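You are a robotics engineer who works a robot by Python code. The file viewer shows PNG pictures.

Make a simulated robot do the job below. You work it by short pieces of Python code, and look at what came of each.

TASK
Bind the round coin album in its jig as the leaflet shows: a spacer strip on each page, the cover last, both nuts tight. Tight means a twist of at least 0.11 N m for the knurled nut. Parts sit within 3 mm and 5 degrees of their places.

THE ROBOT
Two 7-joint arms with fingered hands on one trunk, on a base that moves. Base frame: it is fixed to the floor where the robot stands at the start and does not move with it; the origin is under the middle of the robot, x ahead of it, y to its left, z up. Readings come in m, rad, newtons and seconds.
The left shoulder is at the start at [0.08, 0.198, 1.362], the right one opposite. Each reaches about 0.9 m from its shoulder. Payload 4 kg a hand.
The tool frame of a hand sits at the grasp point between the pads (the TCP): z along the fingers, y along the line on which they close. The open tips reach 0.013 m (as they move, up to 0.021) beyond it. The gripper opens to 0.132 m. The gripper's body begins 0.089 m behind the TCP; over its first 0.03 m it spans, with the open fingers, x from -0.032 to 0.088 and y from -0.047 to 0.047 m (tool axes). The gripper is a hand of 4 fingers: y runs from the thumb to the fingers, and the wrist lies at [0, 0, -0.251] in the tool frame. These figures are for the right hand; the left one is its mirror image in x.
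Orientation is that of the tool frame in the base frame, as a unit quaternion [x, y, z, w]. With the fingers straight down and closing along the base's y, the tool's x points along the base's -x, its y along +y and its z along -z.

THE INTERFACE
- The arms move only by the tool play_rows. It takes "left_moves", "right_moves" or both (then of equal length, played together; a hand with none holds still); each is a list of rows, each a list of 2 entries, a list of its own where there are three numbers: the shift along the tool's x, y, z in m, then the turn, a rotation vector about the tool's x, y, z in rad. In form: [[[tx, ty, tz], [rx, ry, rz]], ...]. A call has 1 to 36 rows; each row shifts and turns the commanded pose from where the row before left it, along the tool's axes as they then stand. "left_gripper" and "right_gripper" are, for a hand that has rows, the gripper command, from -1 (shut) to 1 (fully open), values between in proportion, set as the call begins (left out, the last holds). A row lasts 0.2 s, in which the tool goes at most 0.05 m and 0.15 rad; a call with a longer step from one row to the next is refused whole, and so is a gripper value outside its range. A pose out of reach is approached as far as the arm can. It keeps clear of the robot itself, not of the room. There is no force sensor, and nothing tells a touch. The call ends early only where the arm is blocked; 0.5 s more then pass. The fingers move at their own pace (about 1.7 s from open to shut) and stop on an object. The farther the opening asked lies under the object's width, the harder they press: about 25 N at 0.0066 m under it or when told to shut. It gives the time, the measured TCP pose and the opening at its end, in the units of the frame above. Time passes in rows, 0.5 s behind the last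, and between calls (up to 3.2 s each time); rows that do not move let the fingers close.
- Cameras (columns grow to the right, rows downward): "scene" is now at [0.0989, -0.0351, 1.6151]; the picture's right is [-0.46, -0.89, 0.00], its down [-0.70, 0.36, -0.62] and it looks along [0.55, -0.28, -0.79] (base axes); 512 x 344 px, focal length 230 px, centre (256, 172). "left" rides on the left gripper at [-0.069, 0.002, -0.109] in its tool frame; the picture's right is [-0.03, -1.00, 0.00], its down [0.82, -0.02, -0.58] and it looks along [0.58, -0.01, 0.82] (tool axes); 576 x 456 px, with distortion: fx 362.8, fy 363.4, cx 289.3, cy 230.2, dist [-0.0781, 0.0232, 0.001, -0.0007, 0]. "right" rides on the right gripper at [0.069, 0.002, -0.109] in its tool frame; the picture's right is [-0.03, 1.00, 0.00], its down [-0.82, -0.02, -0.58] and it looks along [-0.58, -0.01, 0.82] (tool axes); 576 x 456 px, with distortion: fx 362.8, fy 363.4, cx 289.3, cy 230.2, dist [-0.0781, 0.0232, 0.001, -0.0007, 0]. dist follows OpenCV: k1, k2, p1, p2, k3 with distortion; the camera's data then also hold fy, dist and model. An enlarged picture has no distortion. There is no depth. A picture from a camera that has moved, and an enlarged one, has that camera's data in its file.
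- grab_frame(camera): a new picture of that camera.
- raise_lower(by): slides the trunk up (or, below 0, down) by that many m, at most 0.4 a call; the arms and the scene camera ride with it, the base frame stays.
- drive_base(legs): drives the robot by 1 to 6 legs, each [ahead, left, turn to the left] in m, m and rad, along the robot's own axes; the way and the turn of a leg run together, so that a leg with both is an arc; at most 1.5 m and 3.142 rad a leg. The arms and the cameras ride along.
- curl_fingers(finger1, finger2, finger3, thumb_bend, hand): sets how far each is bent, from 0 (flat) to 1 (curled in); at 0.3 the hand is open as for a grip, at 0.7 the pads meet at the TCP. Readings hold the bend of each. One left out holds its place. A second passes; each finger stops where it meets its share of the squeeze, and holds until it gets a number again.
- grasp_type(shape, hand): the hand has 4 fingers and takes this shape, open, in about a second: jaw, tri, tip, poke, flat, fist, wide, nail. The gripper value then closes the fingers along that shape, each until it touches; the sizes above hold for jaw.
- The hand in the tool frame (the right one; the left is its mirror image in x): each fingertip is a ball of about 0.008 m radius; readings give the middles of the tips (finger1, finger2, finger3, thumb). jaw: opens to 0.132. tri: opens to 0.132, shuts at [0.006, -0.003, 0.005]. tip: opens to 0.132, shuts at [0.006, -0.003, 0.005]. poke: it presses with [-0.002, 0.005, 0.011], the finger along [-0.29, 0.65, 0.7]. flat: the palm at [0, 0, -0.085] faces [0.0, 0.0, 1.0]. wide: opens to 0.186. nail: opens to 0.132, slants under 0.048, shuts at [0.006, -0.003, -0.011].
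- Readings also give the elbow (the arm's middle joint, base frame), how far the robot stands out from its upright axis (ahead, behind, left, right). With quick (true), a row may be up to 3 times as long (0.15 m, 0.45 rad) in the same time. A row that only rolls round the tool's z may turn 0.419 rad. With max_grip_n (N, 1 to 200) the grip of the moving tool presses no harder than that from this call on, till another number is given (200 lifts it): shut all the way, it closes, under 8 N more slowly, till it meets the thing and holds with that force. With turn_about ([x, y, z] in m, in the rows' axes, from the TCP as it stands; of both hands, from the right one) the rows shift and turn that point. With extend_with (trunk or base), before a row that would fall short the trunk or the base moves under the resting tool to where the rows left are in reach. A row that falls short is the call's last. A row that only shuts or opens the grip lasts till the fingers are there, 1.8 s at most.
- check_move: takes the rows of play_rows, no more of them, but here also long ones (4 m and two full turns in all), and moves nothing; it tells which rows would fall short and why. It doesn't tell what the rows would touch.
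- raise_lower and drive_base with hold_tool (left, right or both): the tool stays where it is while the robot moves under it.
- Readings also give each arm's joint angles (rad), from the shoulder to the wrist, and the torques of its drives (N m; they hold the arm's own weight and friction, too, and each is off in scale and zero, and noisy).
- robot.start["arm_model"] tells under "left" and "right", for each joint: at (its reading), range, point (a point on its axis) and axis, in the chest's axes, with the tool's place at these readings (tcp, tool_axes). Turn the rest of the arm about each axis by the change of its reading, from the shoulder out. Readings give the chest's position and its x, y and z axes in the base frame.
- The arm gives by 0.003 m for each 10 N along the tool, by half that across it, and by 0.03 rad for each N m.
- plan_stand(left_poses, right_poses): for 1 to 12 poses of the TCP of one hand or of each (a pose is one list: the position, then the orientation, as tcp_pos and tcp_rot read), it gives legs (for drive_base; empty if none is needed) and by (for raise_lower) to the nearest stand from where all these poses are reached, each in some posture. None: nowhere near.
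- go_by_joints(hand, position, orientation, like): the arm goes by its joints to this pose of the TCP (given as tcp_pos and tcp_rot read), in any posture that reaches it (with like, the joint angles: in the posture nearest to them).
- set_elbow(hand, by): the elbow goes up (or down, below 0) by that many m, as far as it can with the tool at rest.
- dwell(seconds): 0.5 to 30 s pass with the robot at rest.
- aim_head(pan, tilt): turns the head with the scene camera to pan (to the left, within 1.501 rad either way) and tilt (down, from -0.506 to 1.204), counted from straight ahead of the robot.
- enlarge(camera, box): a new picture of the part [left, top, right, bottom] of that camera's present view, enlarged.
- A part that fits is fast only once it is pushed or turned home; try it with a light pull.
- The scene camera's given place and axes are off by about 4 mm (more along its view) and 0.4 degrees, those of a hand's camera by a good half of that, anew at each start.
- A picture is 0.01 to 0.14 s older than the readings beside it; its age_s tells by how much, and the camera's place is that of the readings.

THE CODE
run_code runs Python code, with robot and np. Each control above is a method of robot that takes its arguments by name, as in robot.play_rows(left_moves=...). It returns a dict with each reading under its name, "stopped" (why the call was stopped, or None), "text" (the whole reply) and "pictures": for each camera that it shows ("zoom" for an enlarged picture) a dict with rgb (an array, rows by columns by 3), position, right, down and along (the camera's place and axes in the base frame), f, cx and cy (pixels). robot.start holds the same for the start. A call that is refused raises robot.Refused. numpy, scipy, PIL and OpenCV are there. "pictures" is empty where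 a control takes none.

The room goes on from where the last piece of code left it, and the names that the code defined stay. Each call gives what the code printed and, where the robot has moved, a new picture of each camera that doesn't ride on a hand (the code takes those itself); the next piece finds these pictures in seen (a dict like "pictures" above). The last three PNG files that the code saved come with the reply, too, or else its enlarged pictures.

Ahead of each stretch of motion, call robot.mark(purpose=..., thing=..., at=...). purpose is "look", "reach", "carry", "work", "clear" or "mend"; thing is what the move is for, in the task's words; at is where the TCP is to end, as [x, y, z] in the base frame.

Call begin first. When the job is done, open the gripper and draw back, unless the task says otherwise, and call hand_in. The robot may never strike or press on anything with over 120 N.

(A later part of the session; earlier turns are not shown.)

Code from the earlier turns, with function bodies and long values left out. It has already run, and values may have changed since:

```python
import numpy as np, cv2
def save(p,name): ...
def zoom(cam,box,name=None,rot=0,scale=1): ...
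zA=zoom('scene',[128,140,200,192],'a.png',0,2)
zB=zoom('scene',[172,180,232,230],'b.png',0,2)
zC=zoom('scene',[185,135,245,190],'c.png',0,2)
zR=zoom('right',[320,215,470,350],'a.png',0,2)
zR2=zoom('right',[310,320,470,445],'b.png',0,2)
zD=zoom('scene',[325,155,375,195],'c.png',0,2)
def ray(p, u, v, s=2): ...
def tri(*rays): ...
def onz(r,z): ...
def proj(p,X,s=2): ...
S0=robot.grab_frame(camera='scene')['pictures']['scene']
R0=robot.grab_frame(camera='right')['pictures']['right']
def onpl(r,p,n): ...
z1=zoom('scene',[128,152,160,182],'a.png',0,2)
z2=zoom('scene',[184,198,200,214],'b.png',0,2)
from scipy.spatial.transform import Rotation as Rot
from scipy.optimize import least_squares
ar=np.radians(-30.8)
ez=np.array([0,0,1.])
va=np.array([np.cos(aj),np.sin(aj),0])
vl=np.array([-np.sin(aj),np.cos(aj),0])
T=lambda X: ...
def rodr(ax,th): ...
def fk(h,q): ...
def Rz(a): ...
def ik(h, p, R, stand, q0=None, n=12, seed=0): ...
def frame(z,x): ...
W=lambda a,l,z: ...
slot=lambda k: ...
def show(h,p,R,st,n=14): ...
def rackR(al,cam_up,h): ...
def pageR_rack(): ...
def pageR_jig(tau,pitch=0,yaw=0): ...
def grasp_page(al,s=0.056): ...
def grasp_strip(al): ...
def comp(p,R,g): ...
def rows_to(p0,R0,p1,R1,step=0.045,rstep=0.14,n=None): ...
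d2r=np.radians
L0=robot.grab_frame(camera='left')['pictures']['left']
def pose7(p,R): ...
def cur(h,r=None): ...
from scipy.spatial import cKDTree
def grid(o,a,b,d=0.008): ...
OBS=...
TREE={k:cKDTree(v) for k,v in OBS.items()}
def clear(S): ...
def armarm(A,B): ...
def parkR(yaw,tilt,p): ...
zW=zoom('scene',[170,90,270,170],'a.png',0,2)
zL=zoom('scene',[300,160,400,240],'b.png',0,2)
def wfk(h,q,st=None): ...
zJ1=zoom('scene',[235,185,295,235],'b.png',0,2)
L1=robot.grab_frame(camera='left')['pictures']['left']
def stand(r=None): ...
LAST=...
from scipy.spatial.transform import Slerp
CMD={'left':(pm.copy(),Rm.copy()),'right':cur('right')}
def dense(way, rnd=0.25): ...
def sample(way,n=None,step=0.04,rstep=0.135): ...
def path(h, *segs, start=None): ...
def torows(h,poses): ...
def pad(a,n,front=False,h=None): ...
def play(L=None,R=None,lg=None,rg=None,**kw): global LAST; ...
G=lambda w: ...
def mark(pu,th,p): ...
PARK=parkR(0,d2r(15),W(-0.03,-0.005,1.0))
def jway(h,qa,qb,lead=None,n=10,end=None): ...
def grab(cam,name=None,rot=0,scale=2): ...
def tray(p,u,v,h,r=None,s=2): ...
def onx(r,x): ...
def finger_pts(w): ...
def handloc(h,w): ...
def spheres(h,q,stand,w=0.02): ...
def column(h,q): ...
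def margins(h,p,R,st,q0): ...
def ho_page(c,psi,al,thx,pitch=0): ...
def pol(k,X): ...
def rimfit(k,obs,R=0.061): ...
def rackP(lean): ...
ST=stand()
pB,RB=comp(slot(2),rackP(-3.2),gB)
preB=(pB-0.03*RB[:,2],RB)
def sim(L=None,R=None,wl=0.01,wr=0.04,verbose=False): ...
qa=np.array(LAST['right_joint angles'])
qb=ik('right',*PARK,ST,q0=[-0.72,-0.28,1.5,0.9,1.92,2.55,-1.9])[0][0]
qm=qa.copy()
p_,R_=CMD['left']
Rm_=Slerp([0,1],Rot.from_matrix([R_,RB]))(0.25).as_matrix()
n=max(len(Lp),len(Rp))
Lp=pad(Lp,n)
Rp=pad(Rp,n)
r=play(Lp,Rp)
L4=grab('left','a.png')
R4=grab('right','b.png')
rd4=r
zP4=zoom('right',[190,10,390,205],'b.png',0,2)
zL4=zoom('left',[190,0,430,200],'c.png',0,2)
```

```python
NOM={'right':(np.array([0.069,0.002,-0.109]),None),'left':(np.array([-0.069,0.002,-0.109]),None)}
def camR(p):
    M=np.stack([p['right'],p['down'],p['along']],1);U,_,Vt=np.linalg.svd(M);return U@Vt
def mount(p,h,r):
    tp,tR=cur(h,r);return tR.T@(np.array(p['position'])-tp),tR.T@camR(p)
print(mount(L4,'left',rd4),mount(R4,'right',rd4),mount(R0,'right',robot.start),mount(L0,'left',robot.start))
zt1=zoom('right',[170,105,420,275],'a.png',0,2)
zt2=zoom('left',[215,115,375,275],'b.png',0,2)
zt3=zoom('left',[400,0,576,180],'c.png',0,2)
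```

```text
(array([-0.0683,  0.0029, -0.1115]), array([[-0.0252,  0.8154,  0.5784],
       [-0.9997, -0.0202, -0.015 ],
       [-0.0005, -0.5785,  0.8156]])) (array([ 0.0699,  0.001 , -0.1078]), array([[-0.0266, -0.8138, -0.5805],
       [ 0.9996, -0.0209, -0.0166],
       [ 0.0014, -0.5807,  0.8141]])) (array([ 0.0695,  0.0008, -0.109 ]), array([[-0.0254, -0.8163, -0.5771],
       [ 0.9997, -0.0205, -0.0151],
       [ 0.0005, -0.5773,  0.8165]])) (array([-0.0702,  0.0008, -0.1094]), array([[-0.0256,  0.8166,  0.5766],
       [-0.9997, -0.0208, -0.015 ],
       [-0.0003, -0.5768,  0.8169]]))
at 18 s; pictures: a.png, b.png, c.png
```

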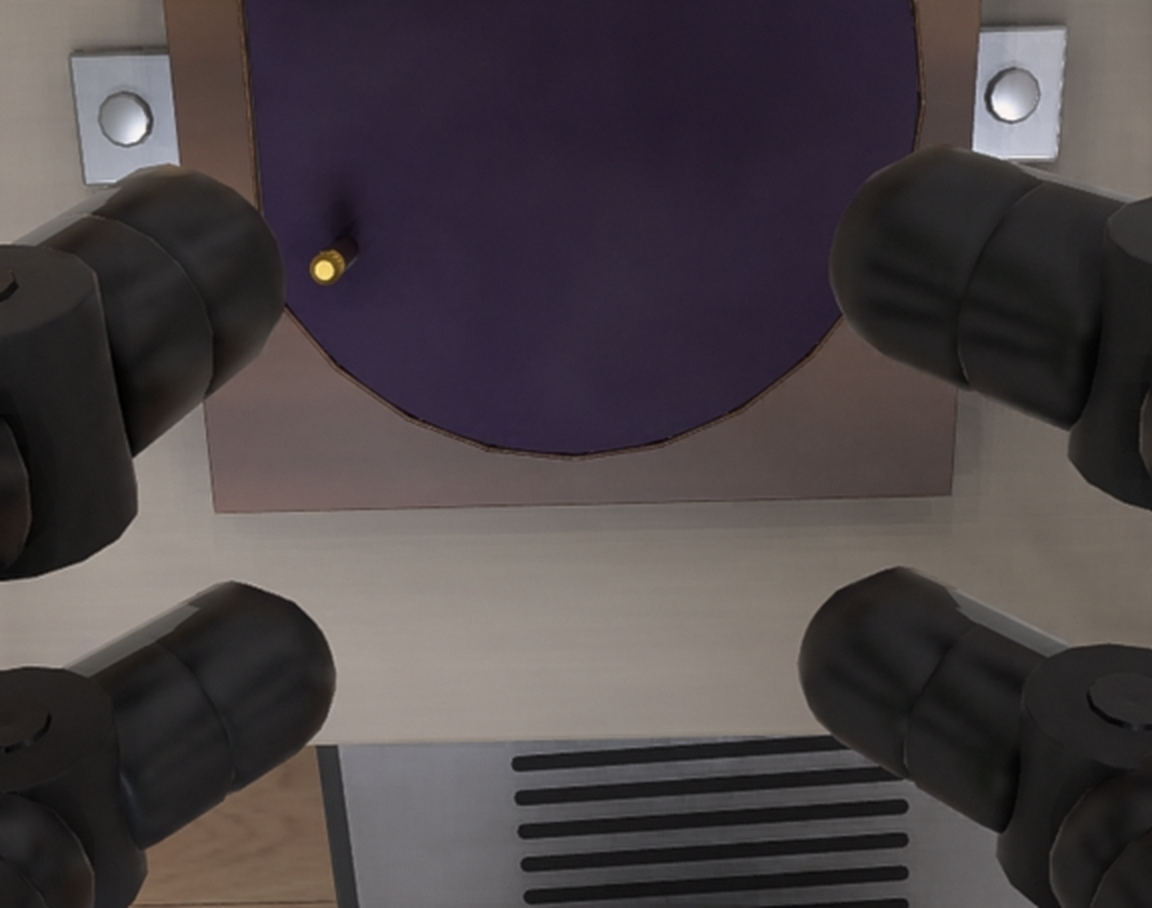

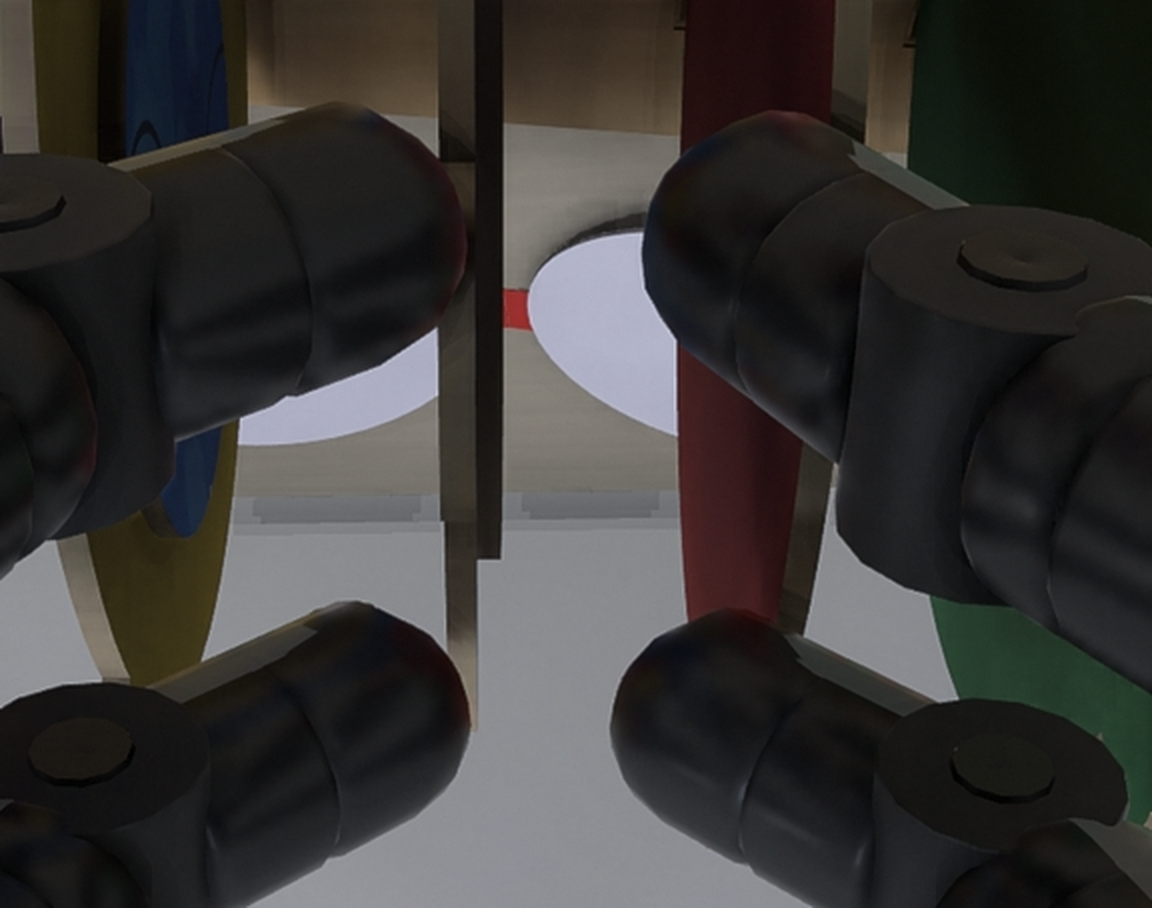

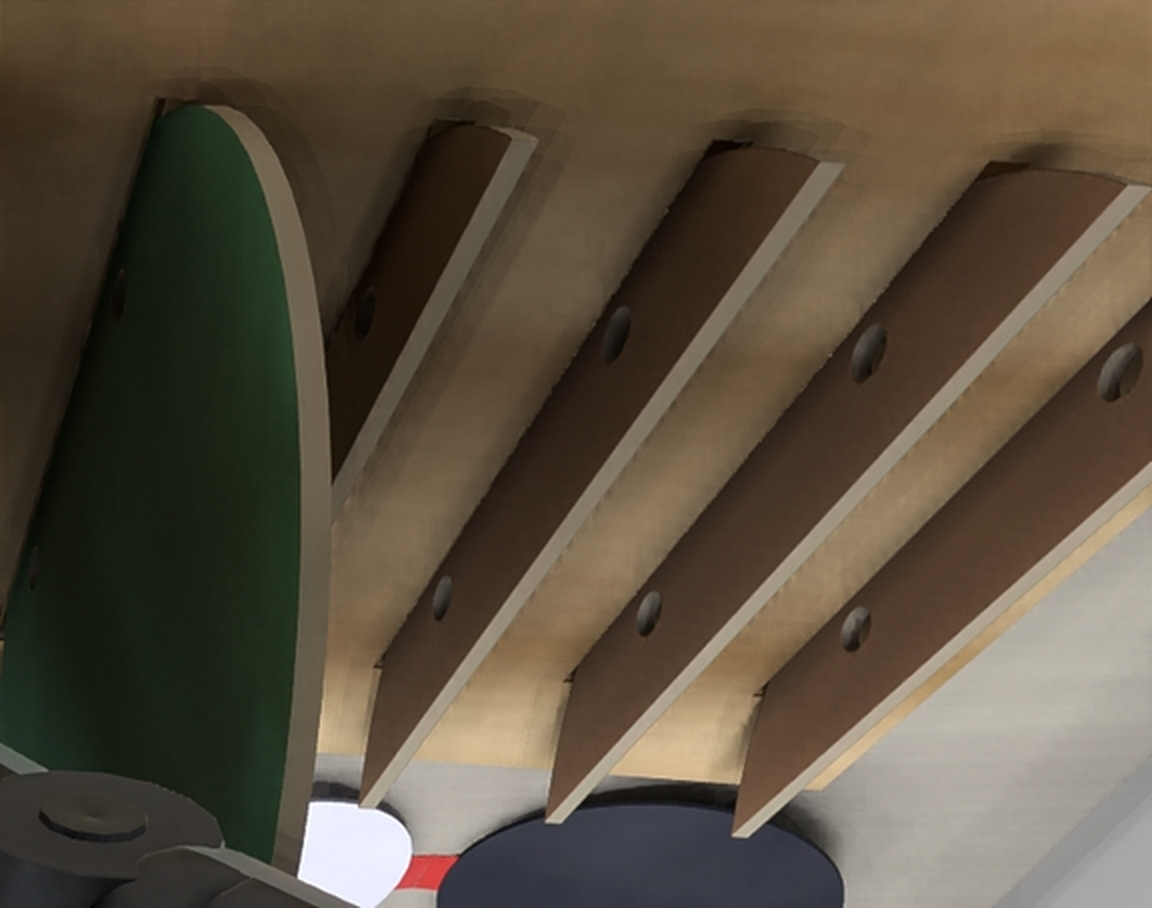

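```python
ob=[]
def add(p,cam,shot,d,sig=0.6):
    for k,uv in d.items():ob.append((p,cam,shot,k,np.array(uv,float),sig))
add(zB,'scene','s0',dict(NR=(771,539),FR=(746,117),FL=(278,169),NL=(253,603),tN=(343,383),tF=(348,246),sR=(807,347),sL=(232,416)),1.0)
add(z2,'scene','s0',dict(tN=(437,402),tF=(450,82)),1.5)
add(zR,'right','r0',dict(NR=(373,139),FR=(68,704),FL=(709,840),tN=(877,615),tF=(746,776),sR=(130,353)),1.0)
add(zJ1,'scene','s1',dict(FL=(304,64),FR=(815,177),NL=(150,541),NR=(718,676),tF=(359,183),tN=(311,337),sL=(180,314),sR=(807,462)),1.0)
add(zP4,'right','r4',dict(FL=(157,49),FR=(1023,24),NL=(241,893),NR=(971,877),tF=(329,362),tN=(351,654),sL=(152,503),sR=(1033,479)),0.6)
add(z1,'scene','s0',dict(h8n=(296,489),h8f=(385,308),h7n=(441,495),h7f=(527,316),h6n=(587,503),c8f=(412,146),c7f=(556,153),c6n=(496,597),c5n=(647,604)),1.5)
add(zt3,'left','l4',dict(h6n=(617,334),h7n=(868,353),h7f=(650,614),h8n=(1120,372),h8f=(856,629),c5n=(526,140),c6n=(832,163),c7n=(1140,186),c7f=(553,823),c8f=(741,836),rFL=(820,790)),1.0)
add(zW,'scene','s1b',dict(c8n=(352,547),c8f=(471,402),c7n=(401,567),c7f=(520,421),c6n=(452,588),c5n=(507,608),h8n=(392,521),h8f=(444,460),h7n=(442,541),h7f=(496,481),h6n=(492,560),rFL=(452,400)),1.0)
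ob=[o for o in ob if o[3]!='c8n']
add(zA,'scene','s0',dict(rNR=(838,594),rFR=(926,289),rFL=(160,249),hcn=(798,478),hcf=(832,372)),1.0)
add(zR2,'right','r0',dict(rNR=(592,241),rFR=(236,538),hcn=(546,392),hcf=(422,492)),1.0)
MR=Rot.from_matrix([mount(R4,'right',rd4)[1],mount(R0,'right',robot.start)[1],np.diag([-1,1,1])@mount(L4,'left',rd4)[1]@np.diag([-1,1,1])*1 if False else mount(R0,'right',robot.start)[1]])
def nomR(sg):
    al_=np.array([-sg*0.5783,-0.015,0.8157]);al_/=np.linalg.norm(al_);rt=np.array([-0.0255,sg*0.9997,0.0]);rt-=al_*(rt@al_);rt/=np.linalg.norm(rt);return np.stack([rt,np.cross(al_,rt),al_],1)
NOM={'right':(np.array([0.069,0.002,-0.109]),nomR(1)),'left':(np.array([-0.069,0.002,-0.109]),nomR(-1))}
def withpose(p,o,R):
    q=dict(p);q['position']=o;q['right'],q['down'],q['along']=R.T;return q
def fixed(p,c,e=None):
    R=camR(p);o=np.array(p['position'])+R@c[:3];R=R@Rot.from_rotvec(c[3:]).as_matrix()
    if e is not None:o=o+e[:3];R=Rot.from_rotvec(e[3:]).as_matrix()@R
    return withpose(p,o,R)
def intool(p,h,c): return fixed(withpose(p,*NOM[h]),c)
tipobs=[(zt1,'right',(0.018,-0.028,0.005),(191,262)),(zt1,'right',(0.018,0.028,0.005),(926,245)),(zt1,'right',(-0.018,-0.028,0.005),(254,670)),(zt1,'right',(-0.018,0.028,0.005),(880,660)),
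(zt2,'left',(-0.018,0.013,0.005),(337,238)),(zt2,'left',(-0.018,-0.013,0.005),(773,243)),(zt2,'left',(0.018,0.013,0.005),(358,713)),(zt2,'left',(0.018,-0.013,0.005),(723,722)),
(R0,'right',(0.018,-0.074,0.005),(150,315)),(R0,'right',(0.018,0.074,0.005),(1019,294)),(R0,'right',(-0.018,-0.074,0.005),(216,487)),(R0,'right',(-0.018,0.074,0.005),(960,470)),
(L1,'left',(-0.018,0.074,0.005),(160,311)),(L1,'left',(-0.018,-0.074,0.005),(998,331)),(L1,'left',(0.018,0.074,0.005),(213,481)),(L1,'left',(0.018,-0.074,0.005),(938,495))]
cams=['scene','left','right']
def bundle(ob,tipobs):
    names=sorted({o[3] for o in ob});shots=sorted({o[2] for o in ob})
    X0=np.array([tri(*[ray(o[0],*o[4]) for o in ob if o[3]==k])[0] for k in names])
    def unpack(x): return dict(zip(cams,x[:18].reshape(3,6))),dict(zip(shots,x[18:18+6*len(shots)].reshape(-1,6))),dict(zip(names,x[18+6*len(shots):].reshape(-1,3)))
    def res(x):
        C,E,X=unpack(x);e=[];cache={}
        for p,cam,sh,k,uv,sg in ob:
            if id(p) not in cache:cache[id(p)]=fixed(p,C[cam],E[sh])
            e+=list((proj(cache[id(p)],X[k])[0]-uv)/2/sg)
        for p,h,P,uv in tipobs: e+=list((proj(intool(p,h,C[h]),np.array(P))[0]-uv)/2/(p['f']*0.004))
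        for c in cams:s=1 if c=='scene' else 0.6;e+=list(C[c][:3]/(0.004*s))+list(C[c][3:]/(0.007*s))
        for s in shots:e+=list(E[s][:3]/0.0007)+list(E[s][3:]/0.0012)
        e+=[(X[k][2]-X['NR'][2])/0.0002 for k in('FR','FL','NL')]+[(X['tN'][2]-X['tF'][2])/0.0002]
        return np.array(e)
    f=least_squares(res,np.r_[np.zeros(18+6*len(shots)),X0.ravel()],x_scale=0.001)
    return unpack(f.x),f
(CAL,E,X),f=bundle(ob,tipobs)
print('cost',f.cost,len(f.fun));print({k:np.round(v*1e3,1) for k,v in CAL.items()});print({k:np.round(v*1e3,1) for k,v in E.items()})
for k,v in X.items():print(k,v,T(v))
print(np.round(f.fun[2*len(ob):2*len(ob)+32],1))
```

```text
cost 46.94904836851288 234
{'scene': array([ 0.1,  3. ,  0.1,  3.8,  3.4, -2.2]), 'left': array([ 0. ,  0.9, -1.9,  3.7, -0.4, -0.3]), 'right': array([-1.7,  2.8,  1.7,  0.1,  3.8,  1.7])}
{'l4': array([-0.6,  0.4, -0.5,  0.2,  0.6,  0. ]), 'r0': array([-0. ,  0.8,  0.5,  0.8, -0.4,  0.1]), 'r4': array([ 0.7, -1.2,  0. , -0.5, -0.5,  0.2]), 's0': array([ 0.1, -0. , -0.1, -0. ,  0.2,  0.2]), 's1': array([-0.1, -0. , -0. , -0.1, -0.1, -0.2]), 's1b': array([-0. ,  0. ,  0. ,  0. , -0.2,  0. ])}
FL [ 0.6841 -0.0155  0.8252] [0.0612 0.0624 0.8252]
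FR [ 0.639  -0.1457  0.8252] [ 0.0614 -0.0754  0.8252]
NL [0.5521 0.0302 0.8251] [-0.0785  0.0621  0.8251]
NR [ 0.5067 -0.1004  0.8252] [-0.0784 -0.0761  0.8252]
c5n [0.8102 0.0945 0.8374] [0.1441 0.2077 0.8374]
c6n [0.8186 0.1177 0.8437] [0.1444 0.2323 0.8437]
c7f [0.9255 0.0879 0.8411] [0.2551 0.2394 0.8411]
c7n [0.8346 0.1418 0.8417] [0.1516 0.2604 0.8417]
c8f [0.9408 0.1121 0.8403] [0.2616 0.2672 0.8403]
h6n [0.8473 0.1014 0.8281] [0.1768 0.2264 0.8281]
h7f [0.9006 0.103  0.8266] [0.2267 0.2454 0.8266]
h7n [0.8644 0.1258 0.8254] [0.185  0.2551 0.8254]
h8f [0.9167 0.1273 0.8253] [0.2339 0.2737 0.8253]
h8n [0.8781 0.1498 0.8259] [0.1901 0.2823 0.8259]
hcf [ 0.8006 -0.0644  0.8261] [0.1873 0.0545 0.8261]
hcn [ 0.7631 -0.0419  0.826 ] [0.1445 0.0634 0.826 ]
rFL [0.9613 0.1252 0.8231] [0.2767 0.2864 0.8231]
rFR [ 0.8247 -0.1037  0.8224] [0.223  0.0253 0.8224]
rNR [ 0.7132 -0.0393  0.8246] [0.0965 0.0495 0.8246]
sL [0.6227 0.0205 0.8051] [-0.0086  0.0761  0.8051]
sR [ 0.5692 -0.1345  0.8041] [-0.0081 -0.0879  0.8041]
tF [ 0.6299 -0.0262  0.853 ] [0.0135 0.0344 0.853 ]
tN [ 0.5881 -0.0119  0.853 ] [-0.0306  0.0342  0.853 ]
[-2.2  3.   1.6  2.7 -1.9  0.5  1.5 -0.1  0.6  0.9 -0.6  1.5 -0.   0.7  0.   0.5  0.9 -0.7 -1.4 -0.7 -0.1 -2.3 -0.4 -2.1 -0.1 -0.2  0.2 -0.1 -0.2
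 -1.5  0.  -1.2]
at 18 s; pictures: none, as the robot has not moved
```

```python
FX=lambda p,cam:fixed(p,CAL[cam])
zA_,zR2_,L4_,zL4_,zt3_,z1_,zW_=FX(zA,'scene'),FX(zR2,'right'),FX(L4,'left'),FX(zL4,'left'),FX(zt3,'left'),FX(z1,'scene'),FX(zW,'scene')
RIM={0:[(zA_,[(704,330),(716,225),(712,420),(737,500),(780,157)]),(zR2_,[(755,650),(738,510),(700,415),(735,780)]),(L4_,[(237,190),(243,100),(262,28),(240,280),(252,350)])],
1:[(zA_,[(601,350),(606,260),(611,450),(640,505),(690,153)]),(zR2_,[(877,660),(858,540),(810,450),(866,800)]),(zL4_,[(71,350),(82,150),(104,50),(75,600)]),(L4_,[(424,450)])],
2:[(zA_,[(517,260),(516,400),(535,480),(560,170),(600,149)]),(zR2_,[(900,490),(945,560)]),(zL4_,[(414,40),(413,300),(415,600),(415,880)])],
3:[(zA_,[(419,340),(430,235),(432,440),(455,495),(465,168)]),(zL4_,[(706,100),(722,300),(722,500),(716,620)])],
4:[(zA_,[(324,320),(335,420),(362,480),(375,162),(420,140)]),(zL4_,[(995,110),(1040,240),(1058,400),(1053,600),(1033,770)])]}
HOLE=[(zA_,0,-1,-1,(798,478)),(zA_,0,1,-1,(832,372)),(zR2_,0,-1,-1,(546,392)),(zR2_,0,1,-1,(422,492)),(zL4_,4,-1,-1,(875,248)),(zL4_,4,1,-1,(795,502)),(zL4_,1,-1,1,(194,197)),(zL4_,0,1,1,(41,442)),
(zt3_,5,-1,-1,(364,312)),(zt3_,6,-1,-1,(617,334)),(zt3_,6,1,-1,(442,598)),(zt3_,7,-1,-1,(868,353)),(zt3_,7,1,-1,(650,614)),(zt3_,8,-1,-1,(1120,372)),(zt3_,8,1,-1,(856,629)),
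(z1_,8,-1,-1,(296,489)),(z1_,8,1,-1,(385,308)),(z1_,7,-1,-1,(441,495)),(z1_,7,1,-1,(527,316)),(z1_,6,-1,-1,(587,503))]
CORN=[(zt3_,5,-1,(526,140)),(zt3_,6,-1,(832,163)),(zt3_,6,1,(368,806)),(zt3_,7,-1,(1140,186)),(zt3_,7,1,(553,823)),(zt3_,8,1,(741,836)),(z1_,8,1,(412,146)),(z1_,7,1,(556,153)),(z1_,6,-1,(496,597)),(z1_,5,-1,(647,604)),(zW_,8,-1,(352,547)),(zW_,8,1,(471,402)),(zW_,7,-1,(401,567)),(zW_,7,1,(520,421)),(zW_,6,-1,(452,588))]
def rackmodel(x):
    v=np.array([np.cos(x[3]),np.sin(x[3]),0]);n=np.cross(ez,v);P={}
    for k in range(9):P[k]=(x[:3]+n*(x[4]*k+x[19+k]),rodr(v,x[10+k])@np.stack([ez,v,n],1))
    return P
def curve_res(p,M,pts):
    uv=proj(p,M);e=[]
    for q in pts:
        i=np.clip(np.argmin(np.linalg.norm(uv-q,axis=1)),1,len(uv)-2);t=uv[i+1]-uv[i-1];t/=np.linalg.norm(t);d=q-uv[i];e.append((t[0]*d[1]-t[1]*d[0])/2)
    return e
def res(x):
    P=rackmodel(x);e=[];t=np.linspace(-0.8,3.95,800);R,uc,hs,su,sv=x[5:10]
    for k,o in RIM.items():
        c,Rp=P[k];M=c+uc*Rp[:,0]+R*(np.outer(np.cos(t),Rp[:,1])+np.outer(np.sin(t),Rp[:,0]))
        for p,pts in o:e+=curve_res(p,M,pts)
    for p,k,s,f_,uv in HOLE:c,Rp=P[k];e+=list((proj(p,c+Rp@[0,s*hs,f_*0.0014])[0]-uv)/2)
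    for p,k,s,uv in CORN:c,Rp=P[k];e+=list((proj(p,c+Rp@[su,s*sv,0])[0]-uv)/2)
    return np.r_[e,x[19:28]/0.0004]
x0=np.r_[0.782,-0.052,0.826,ar,0.028,0.06,0.04,0.022,0.014,0.054,[-0.05]*9,[0]*9]
f=least_squares(res,x0,x_scale=[0.001]*3+[0.01]+[0.001]*6+[0.02]*9+[0.001]*9,loss='soft_l1');xr=f.x
print(xr[:3],np.degrees(xr[3]),xr[4:10],np.degrees(xr[10:19]),xr[19:]*1e3,np.sqrt(np.mean(f.fun**2)))
RK=rackmodel(xr)
tp,tR=cur('left');c=RK[2][0]+xr[6]*RK[2][1][:,0];print('blue centre in tool',tR.T@(c-tp),'normal',tR.T@RK[2][1][:,2])
```

```text
[ 0.7824 -0.0526  0.8277] -30.862213575221563 [0.0279 0.0594 0.0391 0.0219 0.0128 0.0528] [-2.1921 -3.9337 -4.2776 -3.9261 -4.3324  0.0537  0.5583  0.8848  1.0266] [-0.2218  0.1597  0.2405 -0.1387  0.1323 -0.1831 -0.0425  0.0133  0.0406] 1.5967624697632776
blue centre in tool [-0.0016  0.0094  0.075 ] normal [-0.0024 -0.9998  0.0201]
at 18 s; pictures: none, as the robot has not moved
```

```python
def toolfrom(p,h):
    R=camR(p)@NOM[h][1].T;return np.array(p['position'])-R@NOM[h][0],R
for h,p in(('left',L4),('right',R4)):
    t,R=toolfrom(p,h);print(h,(t-CMD[h][0])*1e3,np.degrees(Rot.from_matrix(R@CMD[h][1].T).as_rotvec()),'| read',(cur(h)[0]-CMD[h][0])*1e3)
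t,R=toolfrom(L4,'left');print('blue centre in tool',R.T@(c-t))
for u,v in[(413,300),(415,600),(415,880)]:
    q=intool(zL4,'left',CAL['left']);o,d=ray(q,u,v);print(o,[o+d*s for s in (0.12,0.15)])
q=intool(zt2,'left',CAL['left']);print([onx(ray(q,*uv),x) for uv,x in [((555,240),-0.018),((540,717),0.018),((458,240),-0.018),((462,717),0.018)]])
```

```text
left [-1.3843 -0.7053  1.8173] [-0.1323 -0.2073  0.4557] | read [-0.3429 -0.4861 -0.7235]
right [-0.6653  3.405   0.3225] [-0.0319  0.1201  0.1046] | read [-1.8391  2.5093  1.2   ]
blue centre in tool [-0.0023  0.0086  0.0775]
[-0.0694  0.002  -0.111 ] [array([-0.0485,  0.0062,  0.0071]), array([-0.0433,  0.0072,  0.0366])]
[-0.0694  0.002  -0.111 ] [array([-0.0292,  0.0058,  0.002 ]), array([-0.0191,  0.0068,  0.0302])]
[-0.0694  0.002  -0.111 ] [array([-0.0105,  0.0055, -0.0065]), array([0.0042, 0.0064, 0.0196])]
[array([-0.018 ,  0.    ,  0.0066]), array([0.018 , 0.    , 0.0056]), array([-0.018 ,  0.006 ,  0.0062]), array([0.018 , 0.0056, 0.0054])]
at 18 s; pictures: none, as the robot has not moved
```

```python
C0=np.mean([X[k] for k in('FL','FR','NL','NR')],0);aj=d2r(-19.0);va=np.array([np.cos(aj),np.sin(aj),0]);vl=np.array([-np.sin(aj),np.cos(aj),0])
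ZJ=C0[2];zt=0.80;POST=(X['tF']+X['tN'])/2;print('C0',C0,'post',POST,T(POST))
vr=RK[0][1][:,1];nr=np.cross(ez,vr);slot=lambda k:RK[k][0]
S0_,R0_,zC_,zD_=FX(S0,'scene'),FX(R0,'right'),FX(zC,'scene'),FX(zD,'scene')
bl=onz(ray(R0_,654,353),zt);br=onz(ray(S0_,1023,617,3),zt);tl=tri(ray(zC_,622,233),ray(FX(zL,'scene'),183,22))[0]
print('leaf',T(bl),T(br),T(tl));print('wall',[T(onz(ray(z1_,*u),zt)) for u in [(140,0),(5,500)]],'front',T(onz(ray(S0_,560,728,3),zt)))
NUT1=onz(ray(zC_,378,253),zt+0.011);NUT2=onz(ray(zD_,486,371),zt+0.011);print(NUT1,T(NUT1),NUT2,T(NUT2))
def pagepts(k): c,Rp=RK[k];return np.array([c+Rp@[0.04+r_*np.sin(t),r_*np.cos(t),0] for t in np.linspace(-0.8,3.95,60) for r_ in (0.06,0.05,0.04)])
INRACK=[0,1,2,3,4]
def rebuild():
    global OBS,TREE
    OBS={'leaf':grid(bl,br-bl,tl-bl),'wall':grid(W(-0.9,0.368,0.7),1.35*va,0.9*ez,0.015),'table':grid(W(-0.125,0.366,zt),0.55*va,-1.3*vl,0.012),
     'jig':np.vstack([grid(W(-0.07,0.07,ZJ),0.14*va,-0.14*vl),grid(POST-0.022*va-0.028*ez,0.044*va,0.028*ez)]),
     'coin':grid(W(0.10,-0.027,0.82),0.06*vr,0.062*ez),'bottle':grid(W(0.165,-0.09,0.8),-0.03*vl,0.11*ez)}
    if INRACK:OBS['pages']=np.vstack([pagepts(k) for k in INRACK])
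    TREE={k:cKDTree(v) for k,v in OBS.items()}
rebuild()
def rel(h,d,rv=(0,0,0),base=None):
    p,R=base or CMD[h];return p+R@np.array(d,float),R@Rot.from_rotvec(rv).as_matrix()
A1=rel('left',[-0.002,0.0062,0.003],[-0.022,0,0]);A2=rel('left',[0,0,0.0155],base=A1)
mark('reach','blue page',A2[0])
r=play(path('left',([A1],0.004,0.1),([A2],0.005,0.1)),lg=G(0.0065))
zl=zoom('left',[190,0,430,280],'a.png',0,2);L5=grab('left','b.png');zoom('scene',[215,140,255,175],'c.png',0,2)
```

```text
C0 [ 0.5955 -0.0578  0.8252] post [ 0.609 -0.019  0.853] [0.0001 0.0411 0.853 ]
leaf [-0.1112 -0.1282  0.8   ] [-0.0646 -0.5495  0.8   ] [ 0.0414 -0.1115  1.0595]
wall [array([0.361 , 0.3579, 0.8   ]), array([0.2271, 0.3577, 0.8   ])] front [-0.1319  0.061   0.8   ]
[ 0.856  -0.1557  0.811 ] [ 0.2782 -0.0077  0.811 ] [ 0.4494 -0.6748  0.811 ] [ 0.0627 -0.6309  0.811 ]
left T [0.1575 0.1361 0.915 ] err mm [0.2 0.5 0.8] deg [-0.1  -0.32  0.24] w 0.0065 q [0.091, -0.25, 1.342, 0.819, 0.754, -1.653, -1.388]
t 19.5 chest [0.1313, 0.0171, 1.264]
at 19 s; pictures: scene, a.png, b.png, c.png
```

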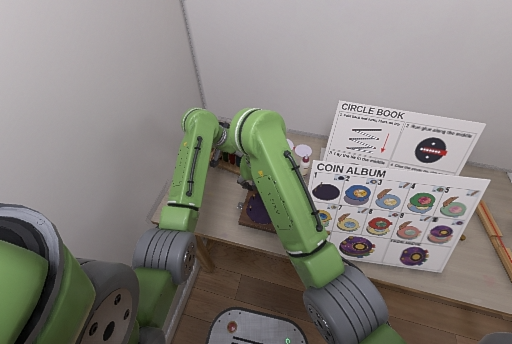

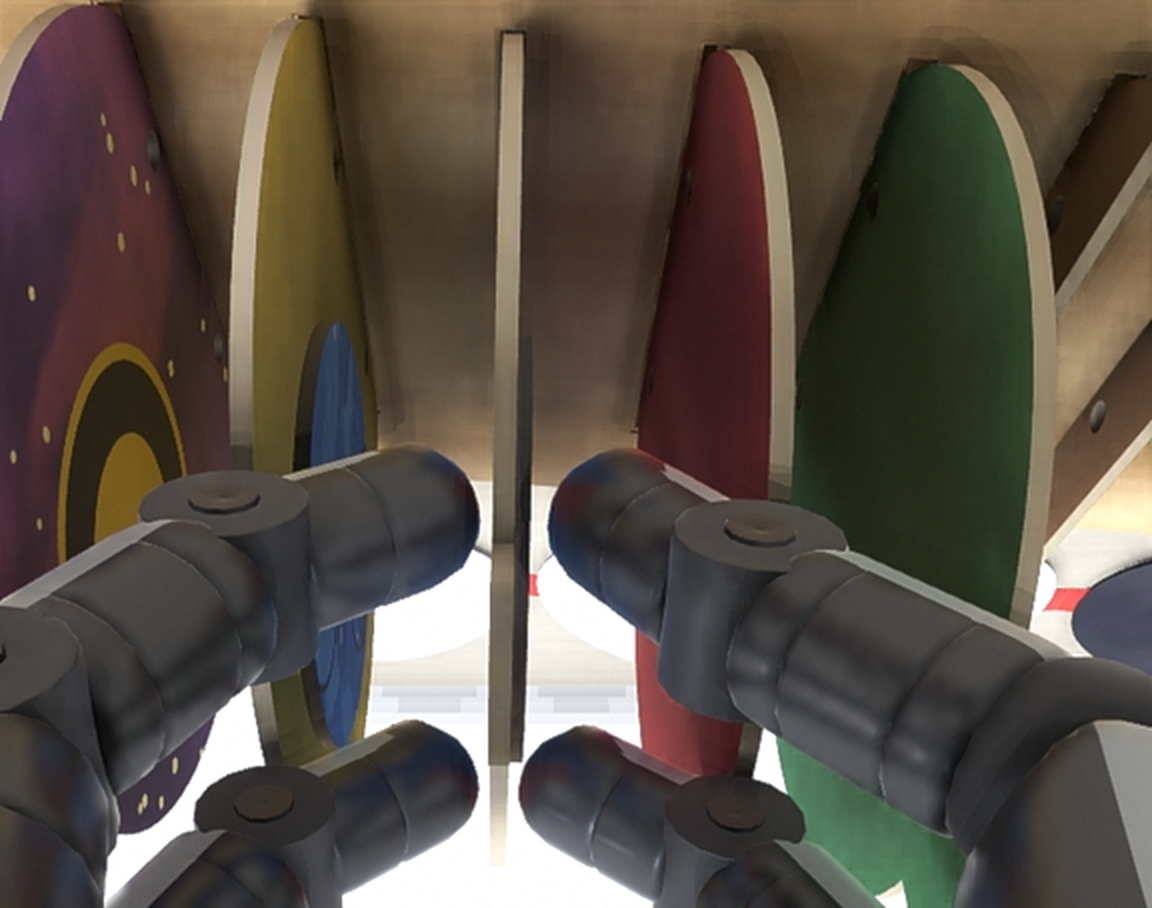

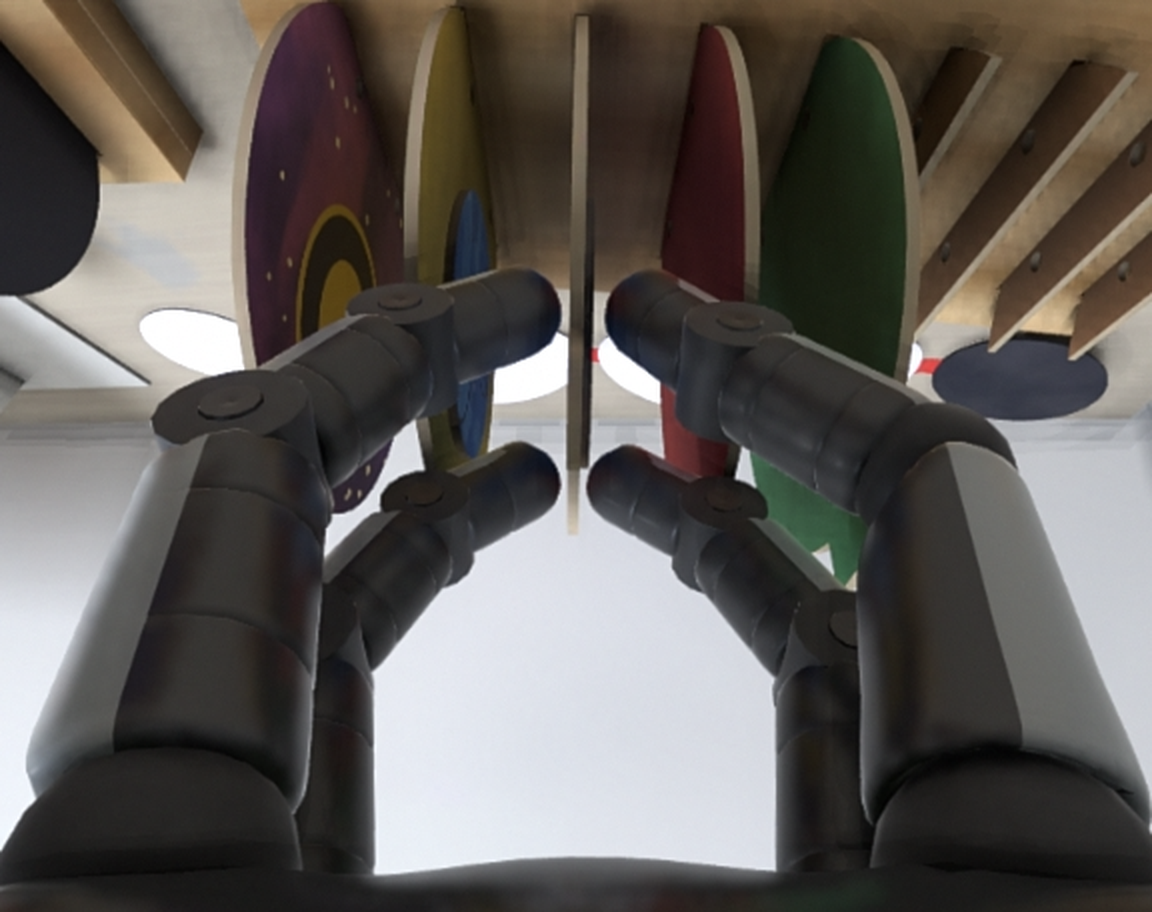

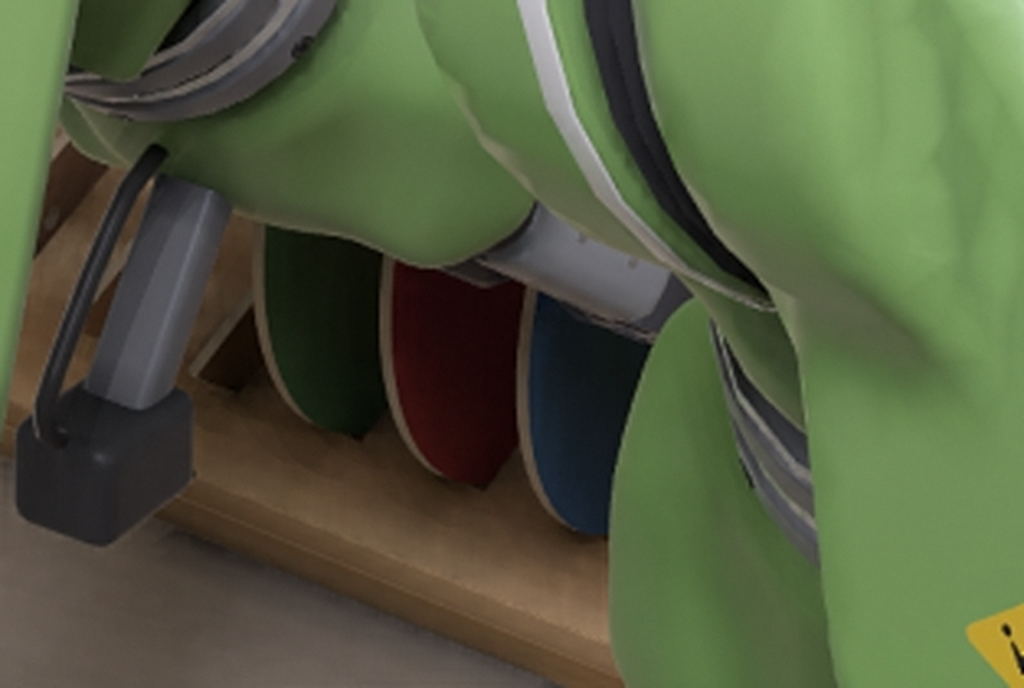

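```python
def locate_rack(p,rims,holes,corners=()):
    # returns tool pose that fits the rack model
    t0,R0=toolfrom(p,'left');q=intool(p,'left',CAL['left']);tt=np.linspace(-0.8,3.95,800)
    def res(x):
        t=t0+x[:3];R=Rot.from_rotvec(x[3:]).as_matrix()@R0;e=[]
        for k,pts in rims.items():
            c,Rp=RK[k];M=c+xr[6]*Rp[:,0]+xr[5]*(np.outer(np.cos(tt),Rp[:,1])+np.outer(np.sin(tt),Rp[:,0]));e+=curve_res(q,(M-t)@R,pts)
        for k,s,f_,uv in holes:c,Rp=RK[k];e+=list((proj(q,(c+Rp@[0,s*0.022,f_*0.0014]-t)@R)[0]-uv)/2)
        for k,s,uv in corners:c,Rp=RK[k];e+=list((proj(q,(c+Rp@[xr[8],s*xr[9],0]-t)@R)[0]-uv)/2)
        return np.r_[e,x[:3]/0.0015,x[3:]/0.003]
    f=least_squares(res,np.zeros(6),x_scale=0.001,loss='soft_l1');print('corr',f.x*1e3,'rms',np.sqrt(np.mean(f.fun**2)))
    return t0+f.x[:3],Rot.from_rotvec(f.x[3:]).as_matrix()@R0
t,R=locate_rack(zl,{1:[(241,320),(248,150),(272,45),(268,750)],3:[(760,100),(778,220),(783,380),(747,750)],4:[(1000,110),(1035,240),(1043,380),(1025,600),(930,850)][:4]},[(0,-1,1,(154,150)),(0,1,1,(218,349)),(4,-1,-1,(873,203)),(6,1,-1,(1097,416))])
cb=R.T@(RK[2][0]+xr[6]*RK[2][1][:,0]-t);print('centre',cb,'depths',[0.0597-np.hypot(cb[0]-x,cb[2]-0.005) for x in(-0.018,0.018)])
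o,d=ray(intool(zl,'left',CAL['left']),498,866);print('tangent dist',np.linalg.norm(np.cross((cb-o)*[1,0,1],d*[1,0,1])))
```

```text
corr [-0.4483  0.5926  0.5735  0.6149 -1.4866  0.8268] rms 2.448416632222459
centre [-0.0017  0.0004  0.0591] depths [np.float64(0.0031687761458016814), np.float64(0.002070438371229104)]
tangent dist 0.060264282493605575
at 19 s; pictures: none, as the robot has not moved
```

```python
A3=rel('left',[-0.001,0,0.002]);play([A3])
r=play([A3],lg=-1);print(r['left_fingertips'],r['left_bend'])
if 0.0005<r['left_grip_width']<0.006:
    up=RK[2][1][:,0];A4=(A3[0]+0.025*up,A3[1])
    mark('carry','blue page',A4[0])
    r=play(path('left',([A4],0.008,0.1)));print(r['left_fingertips'])
zl=zoom('left',[190,0,430,280],'a.png',0,2);zoom('scene',[205,130,265,180],'c.png',0,2)
```

```text
left T [0.1574 0.135  0.9153] err mm [-0.4 -0.2  3.3] deg [-0.11 -0.47  0.12] w 0.0069 q [0.089, -0.25, 1.339, 0.82, 0.749, -1.646, -1.389]
t 20.2 chest [0.1305, 0.0158, 1.2642]
left T [0.158  0.1342 0.9153] err mm [-0.2 -1.2  3.3] deg [-0.14 -0.46  0.23] w 0.0 q [0.089, -0.246, 1.339, 0.817, 0.747, -1.648, -1.386]
t 21.2 chest [0.1308, 0.0161, 1.2641]
[[-0.0188, 0.0059, 0.0043], [0.0178, 0.006, 0.0038], [0.0183, -0.0064, 0.004], [-0.0174, -0.005, 0.0037]] [0.71, 0.71, 0.71, 0.71]
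at 21 s; pictures: scene, a.png, c.png
```

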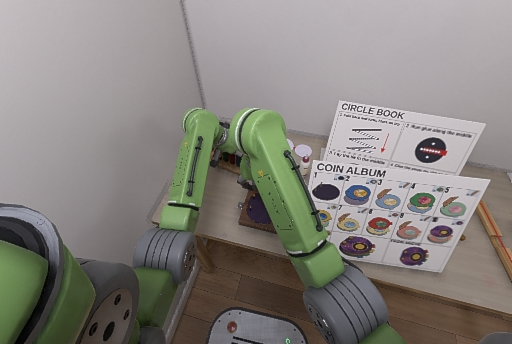

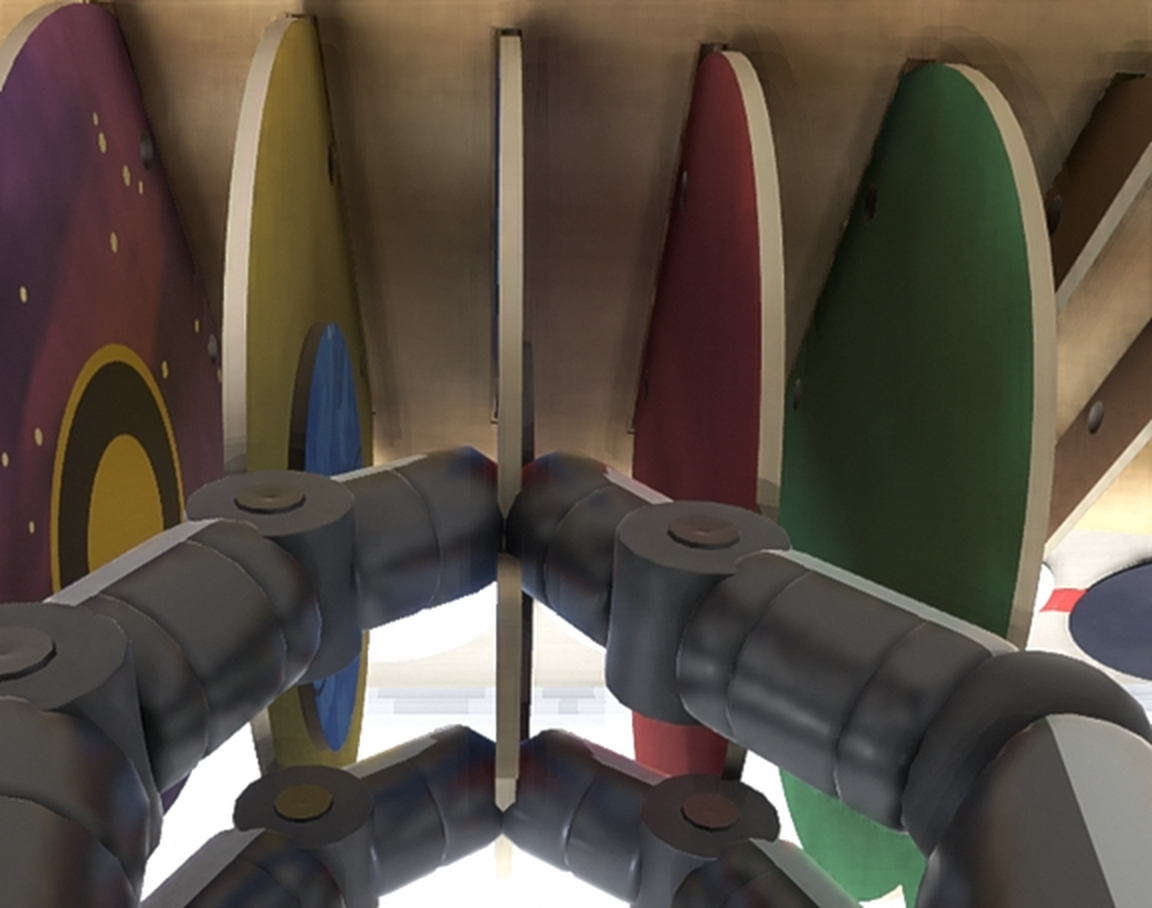

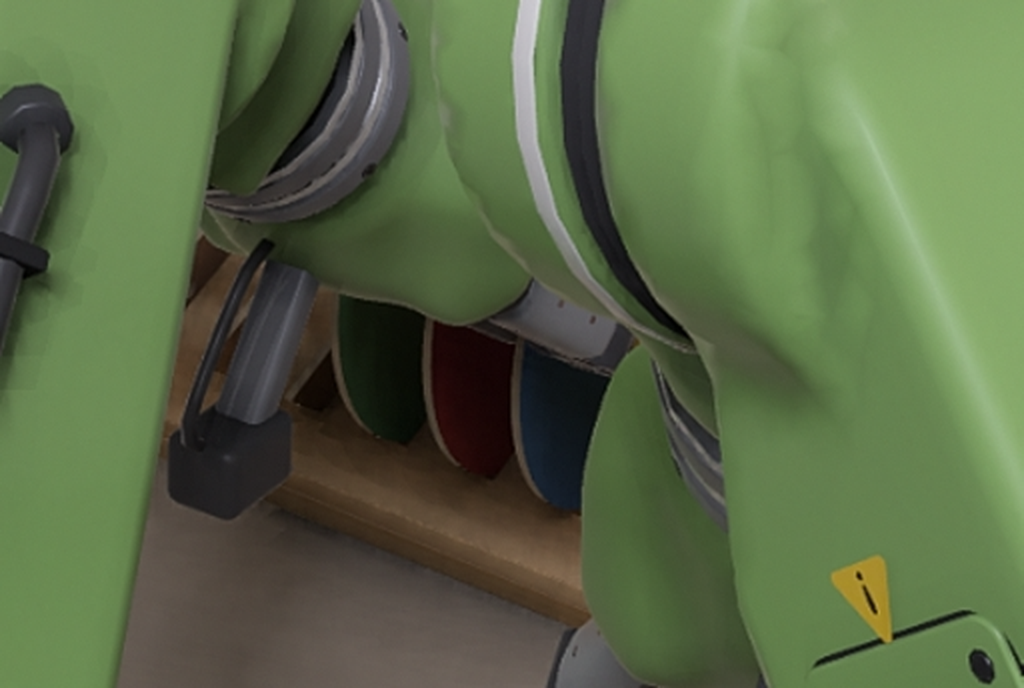

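```python
up=RK[2][1][:,0];A4=(A3[0]+0.03*up,A3[1])
mark('carry','blue page',A4[0])
r=play(path('left',([A4],0.008,0.1)));print(r['left_fingertips'])
zl=zoom('left',[190,0,430,280],'a.png',0,2);zoom('scene',[205,130,265,180],'c.png',0,2)
```

```text
left T [0.1592 0.1382 0.9426] err mm [1.2 0.3 0.7] deg [-0.12  0.03  0.17] w 0.0 q [0.096, -0.236, 1.4, 0.792, 0.782, -1.717, -1.351]
t 22.9 chest [0.132, 0.0167, 1.2687]
[[-0.0188, 0.0059, 0.0043], [0.0181, 0.0063, 0.0052], [0.0183, -0.0064, 0.004], [-0.0176, -0.0063, 0.0044]]
at 23 s; pictures: scene, a.png, c.png
```

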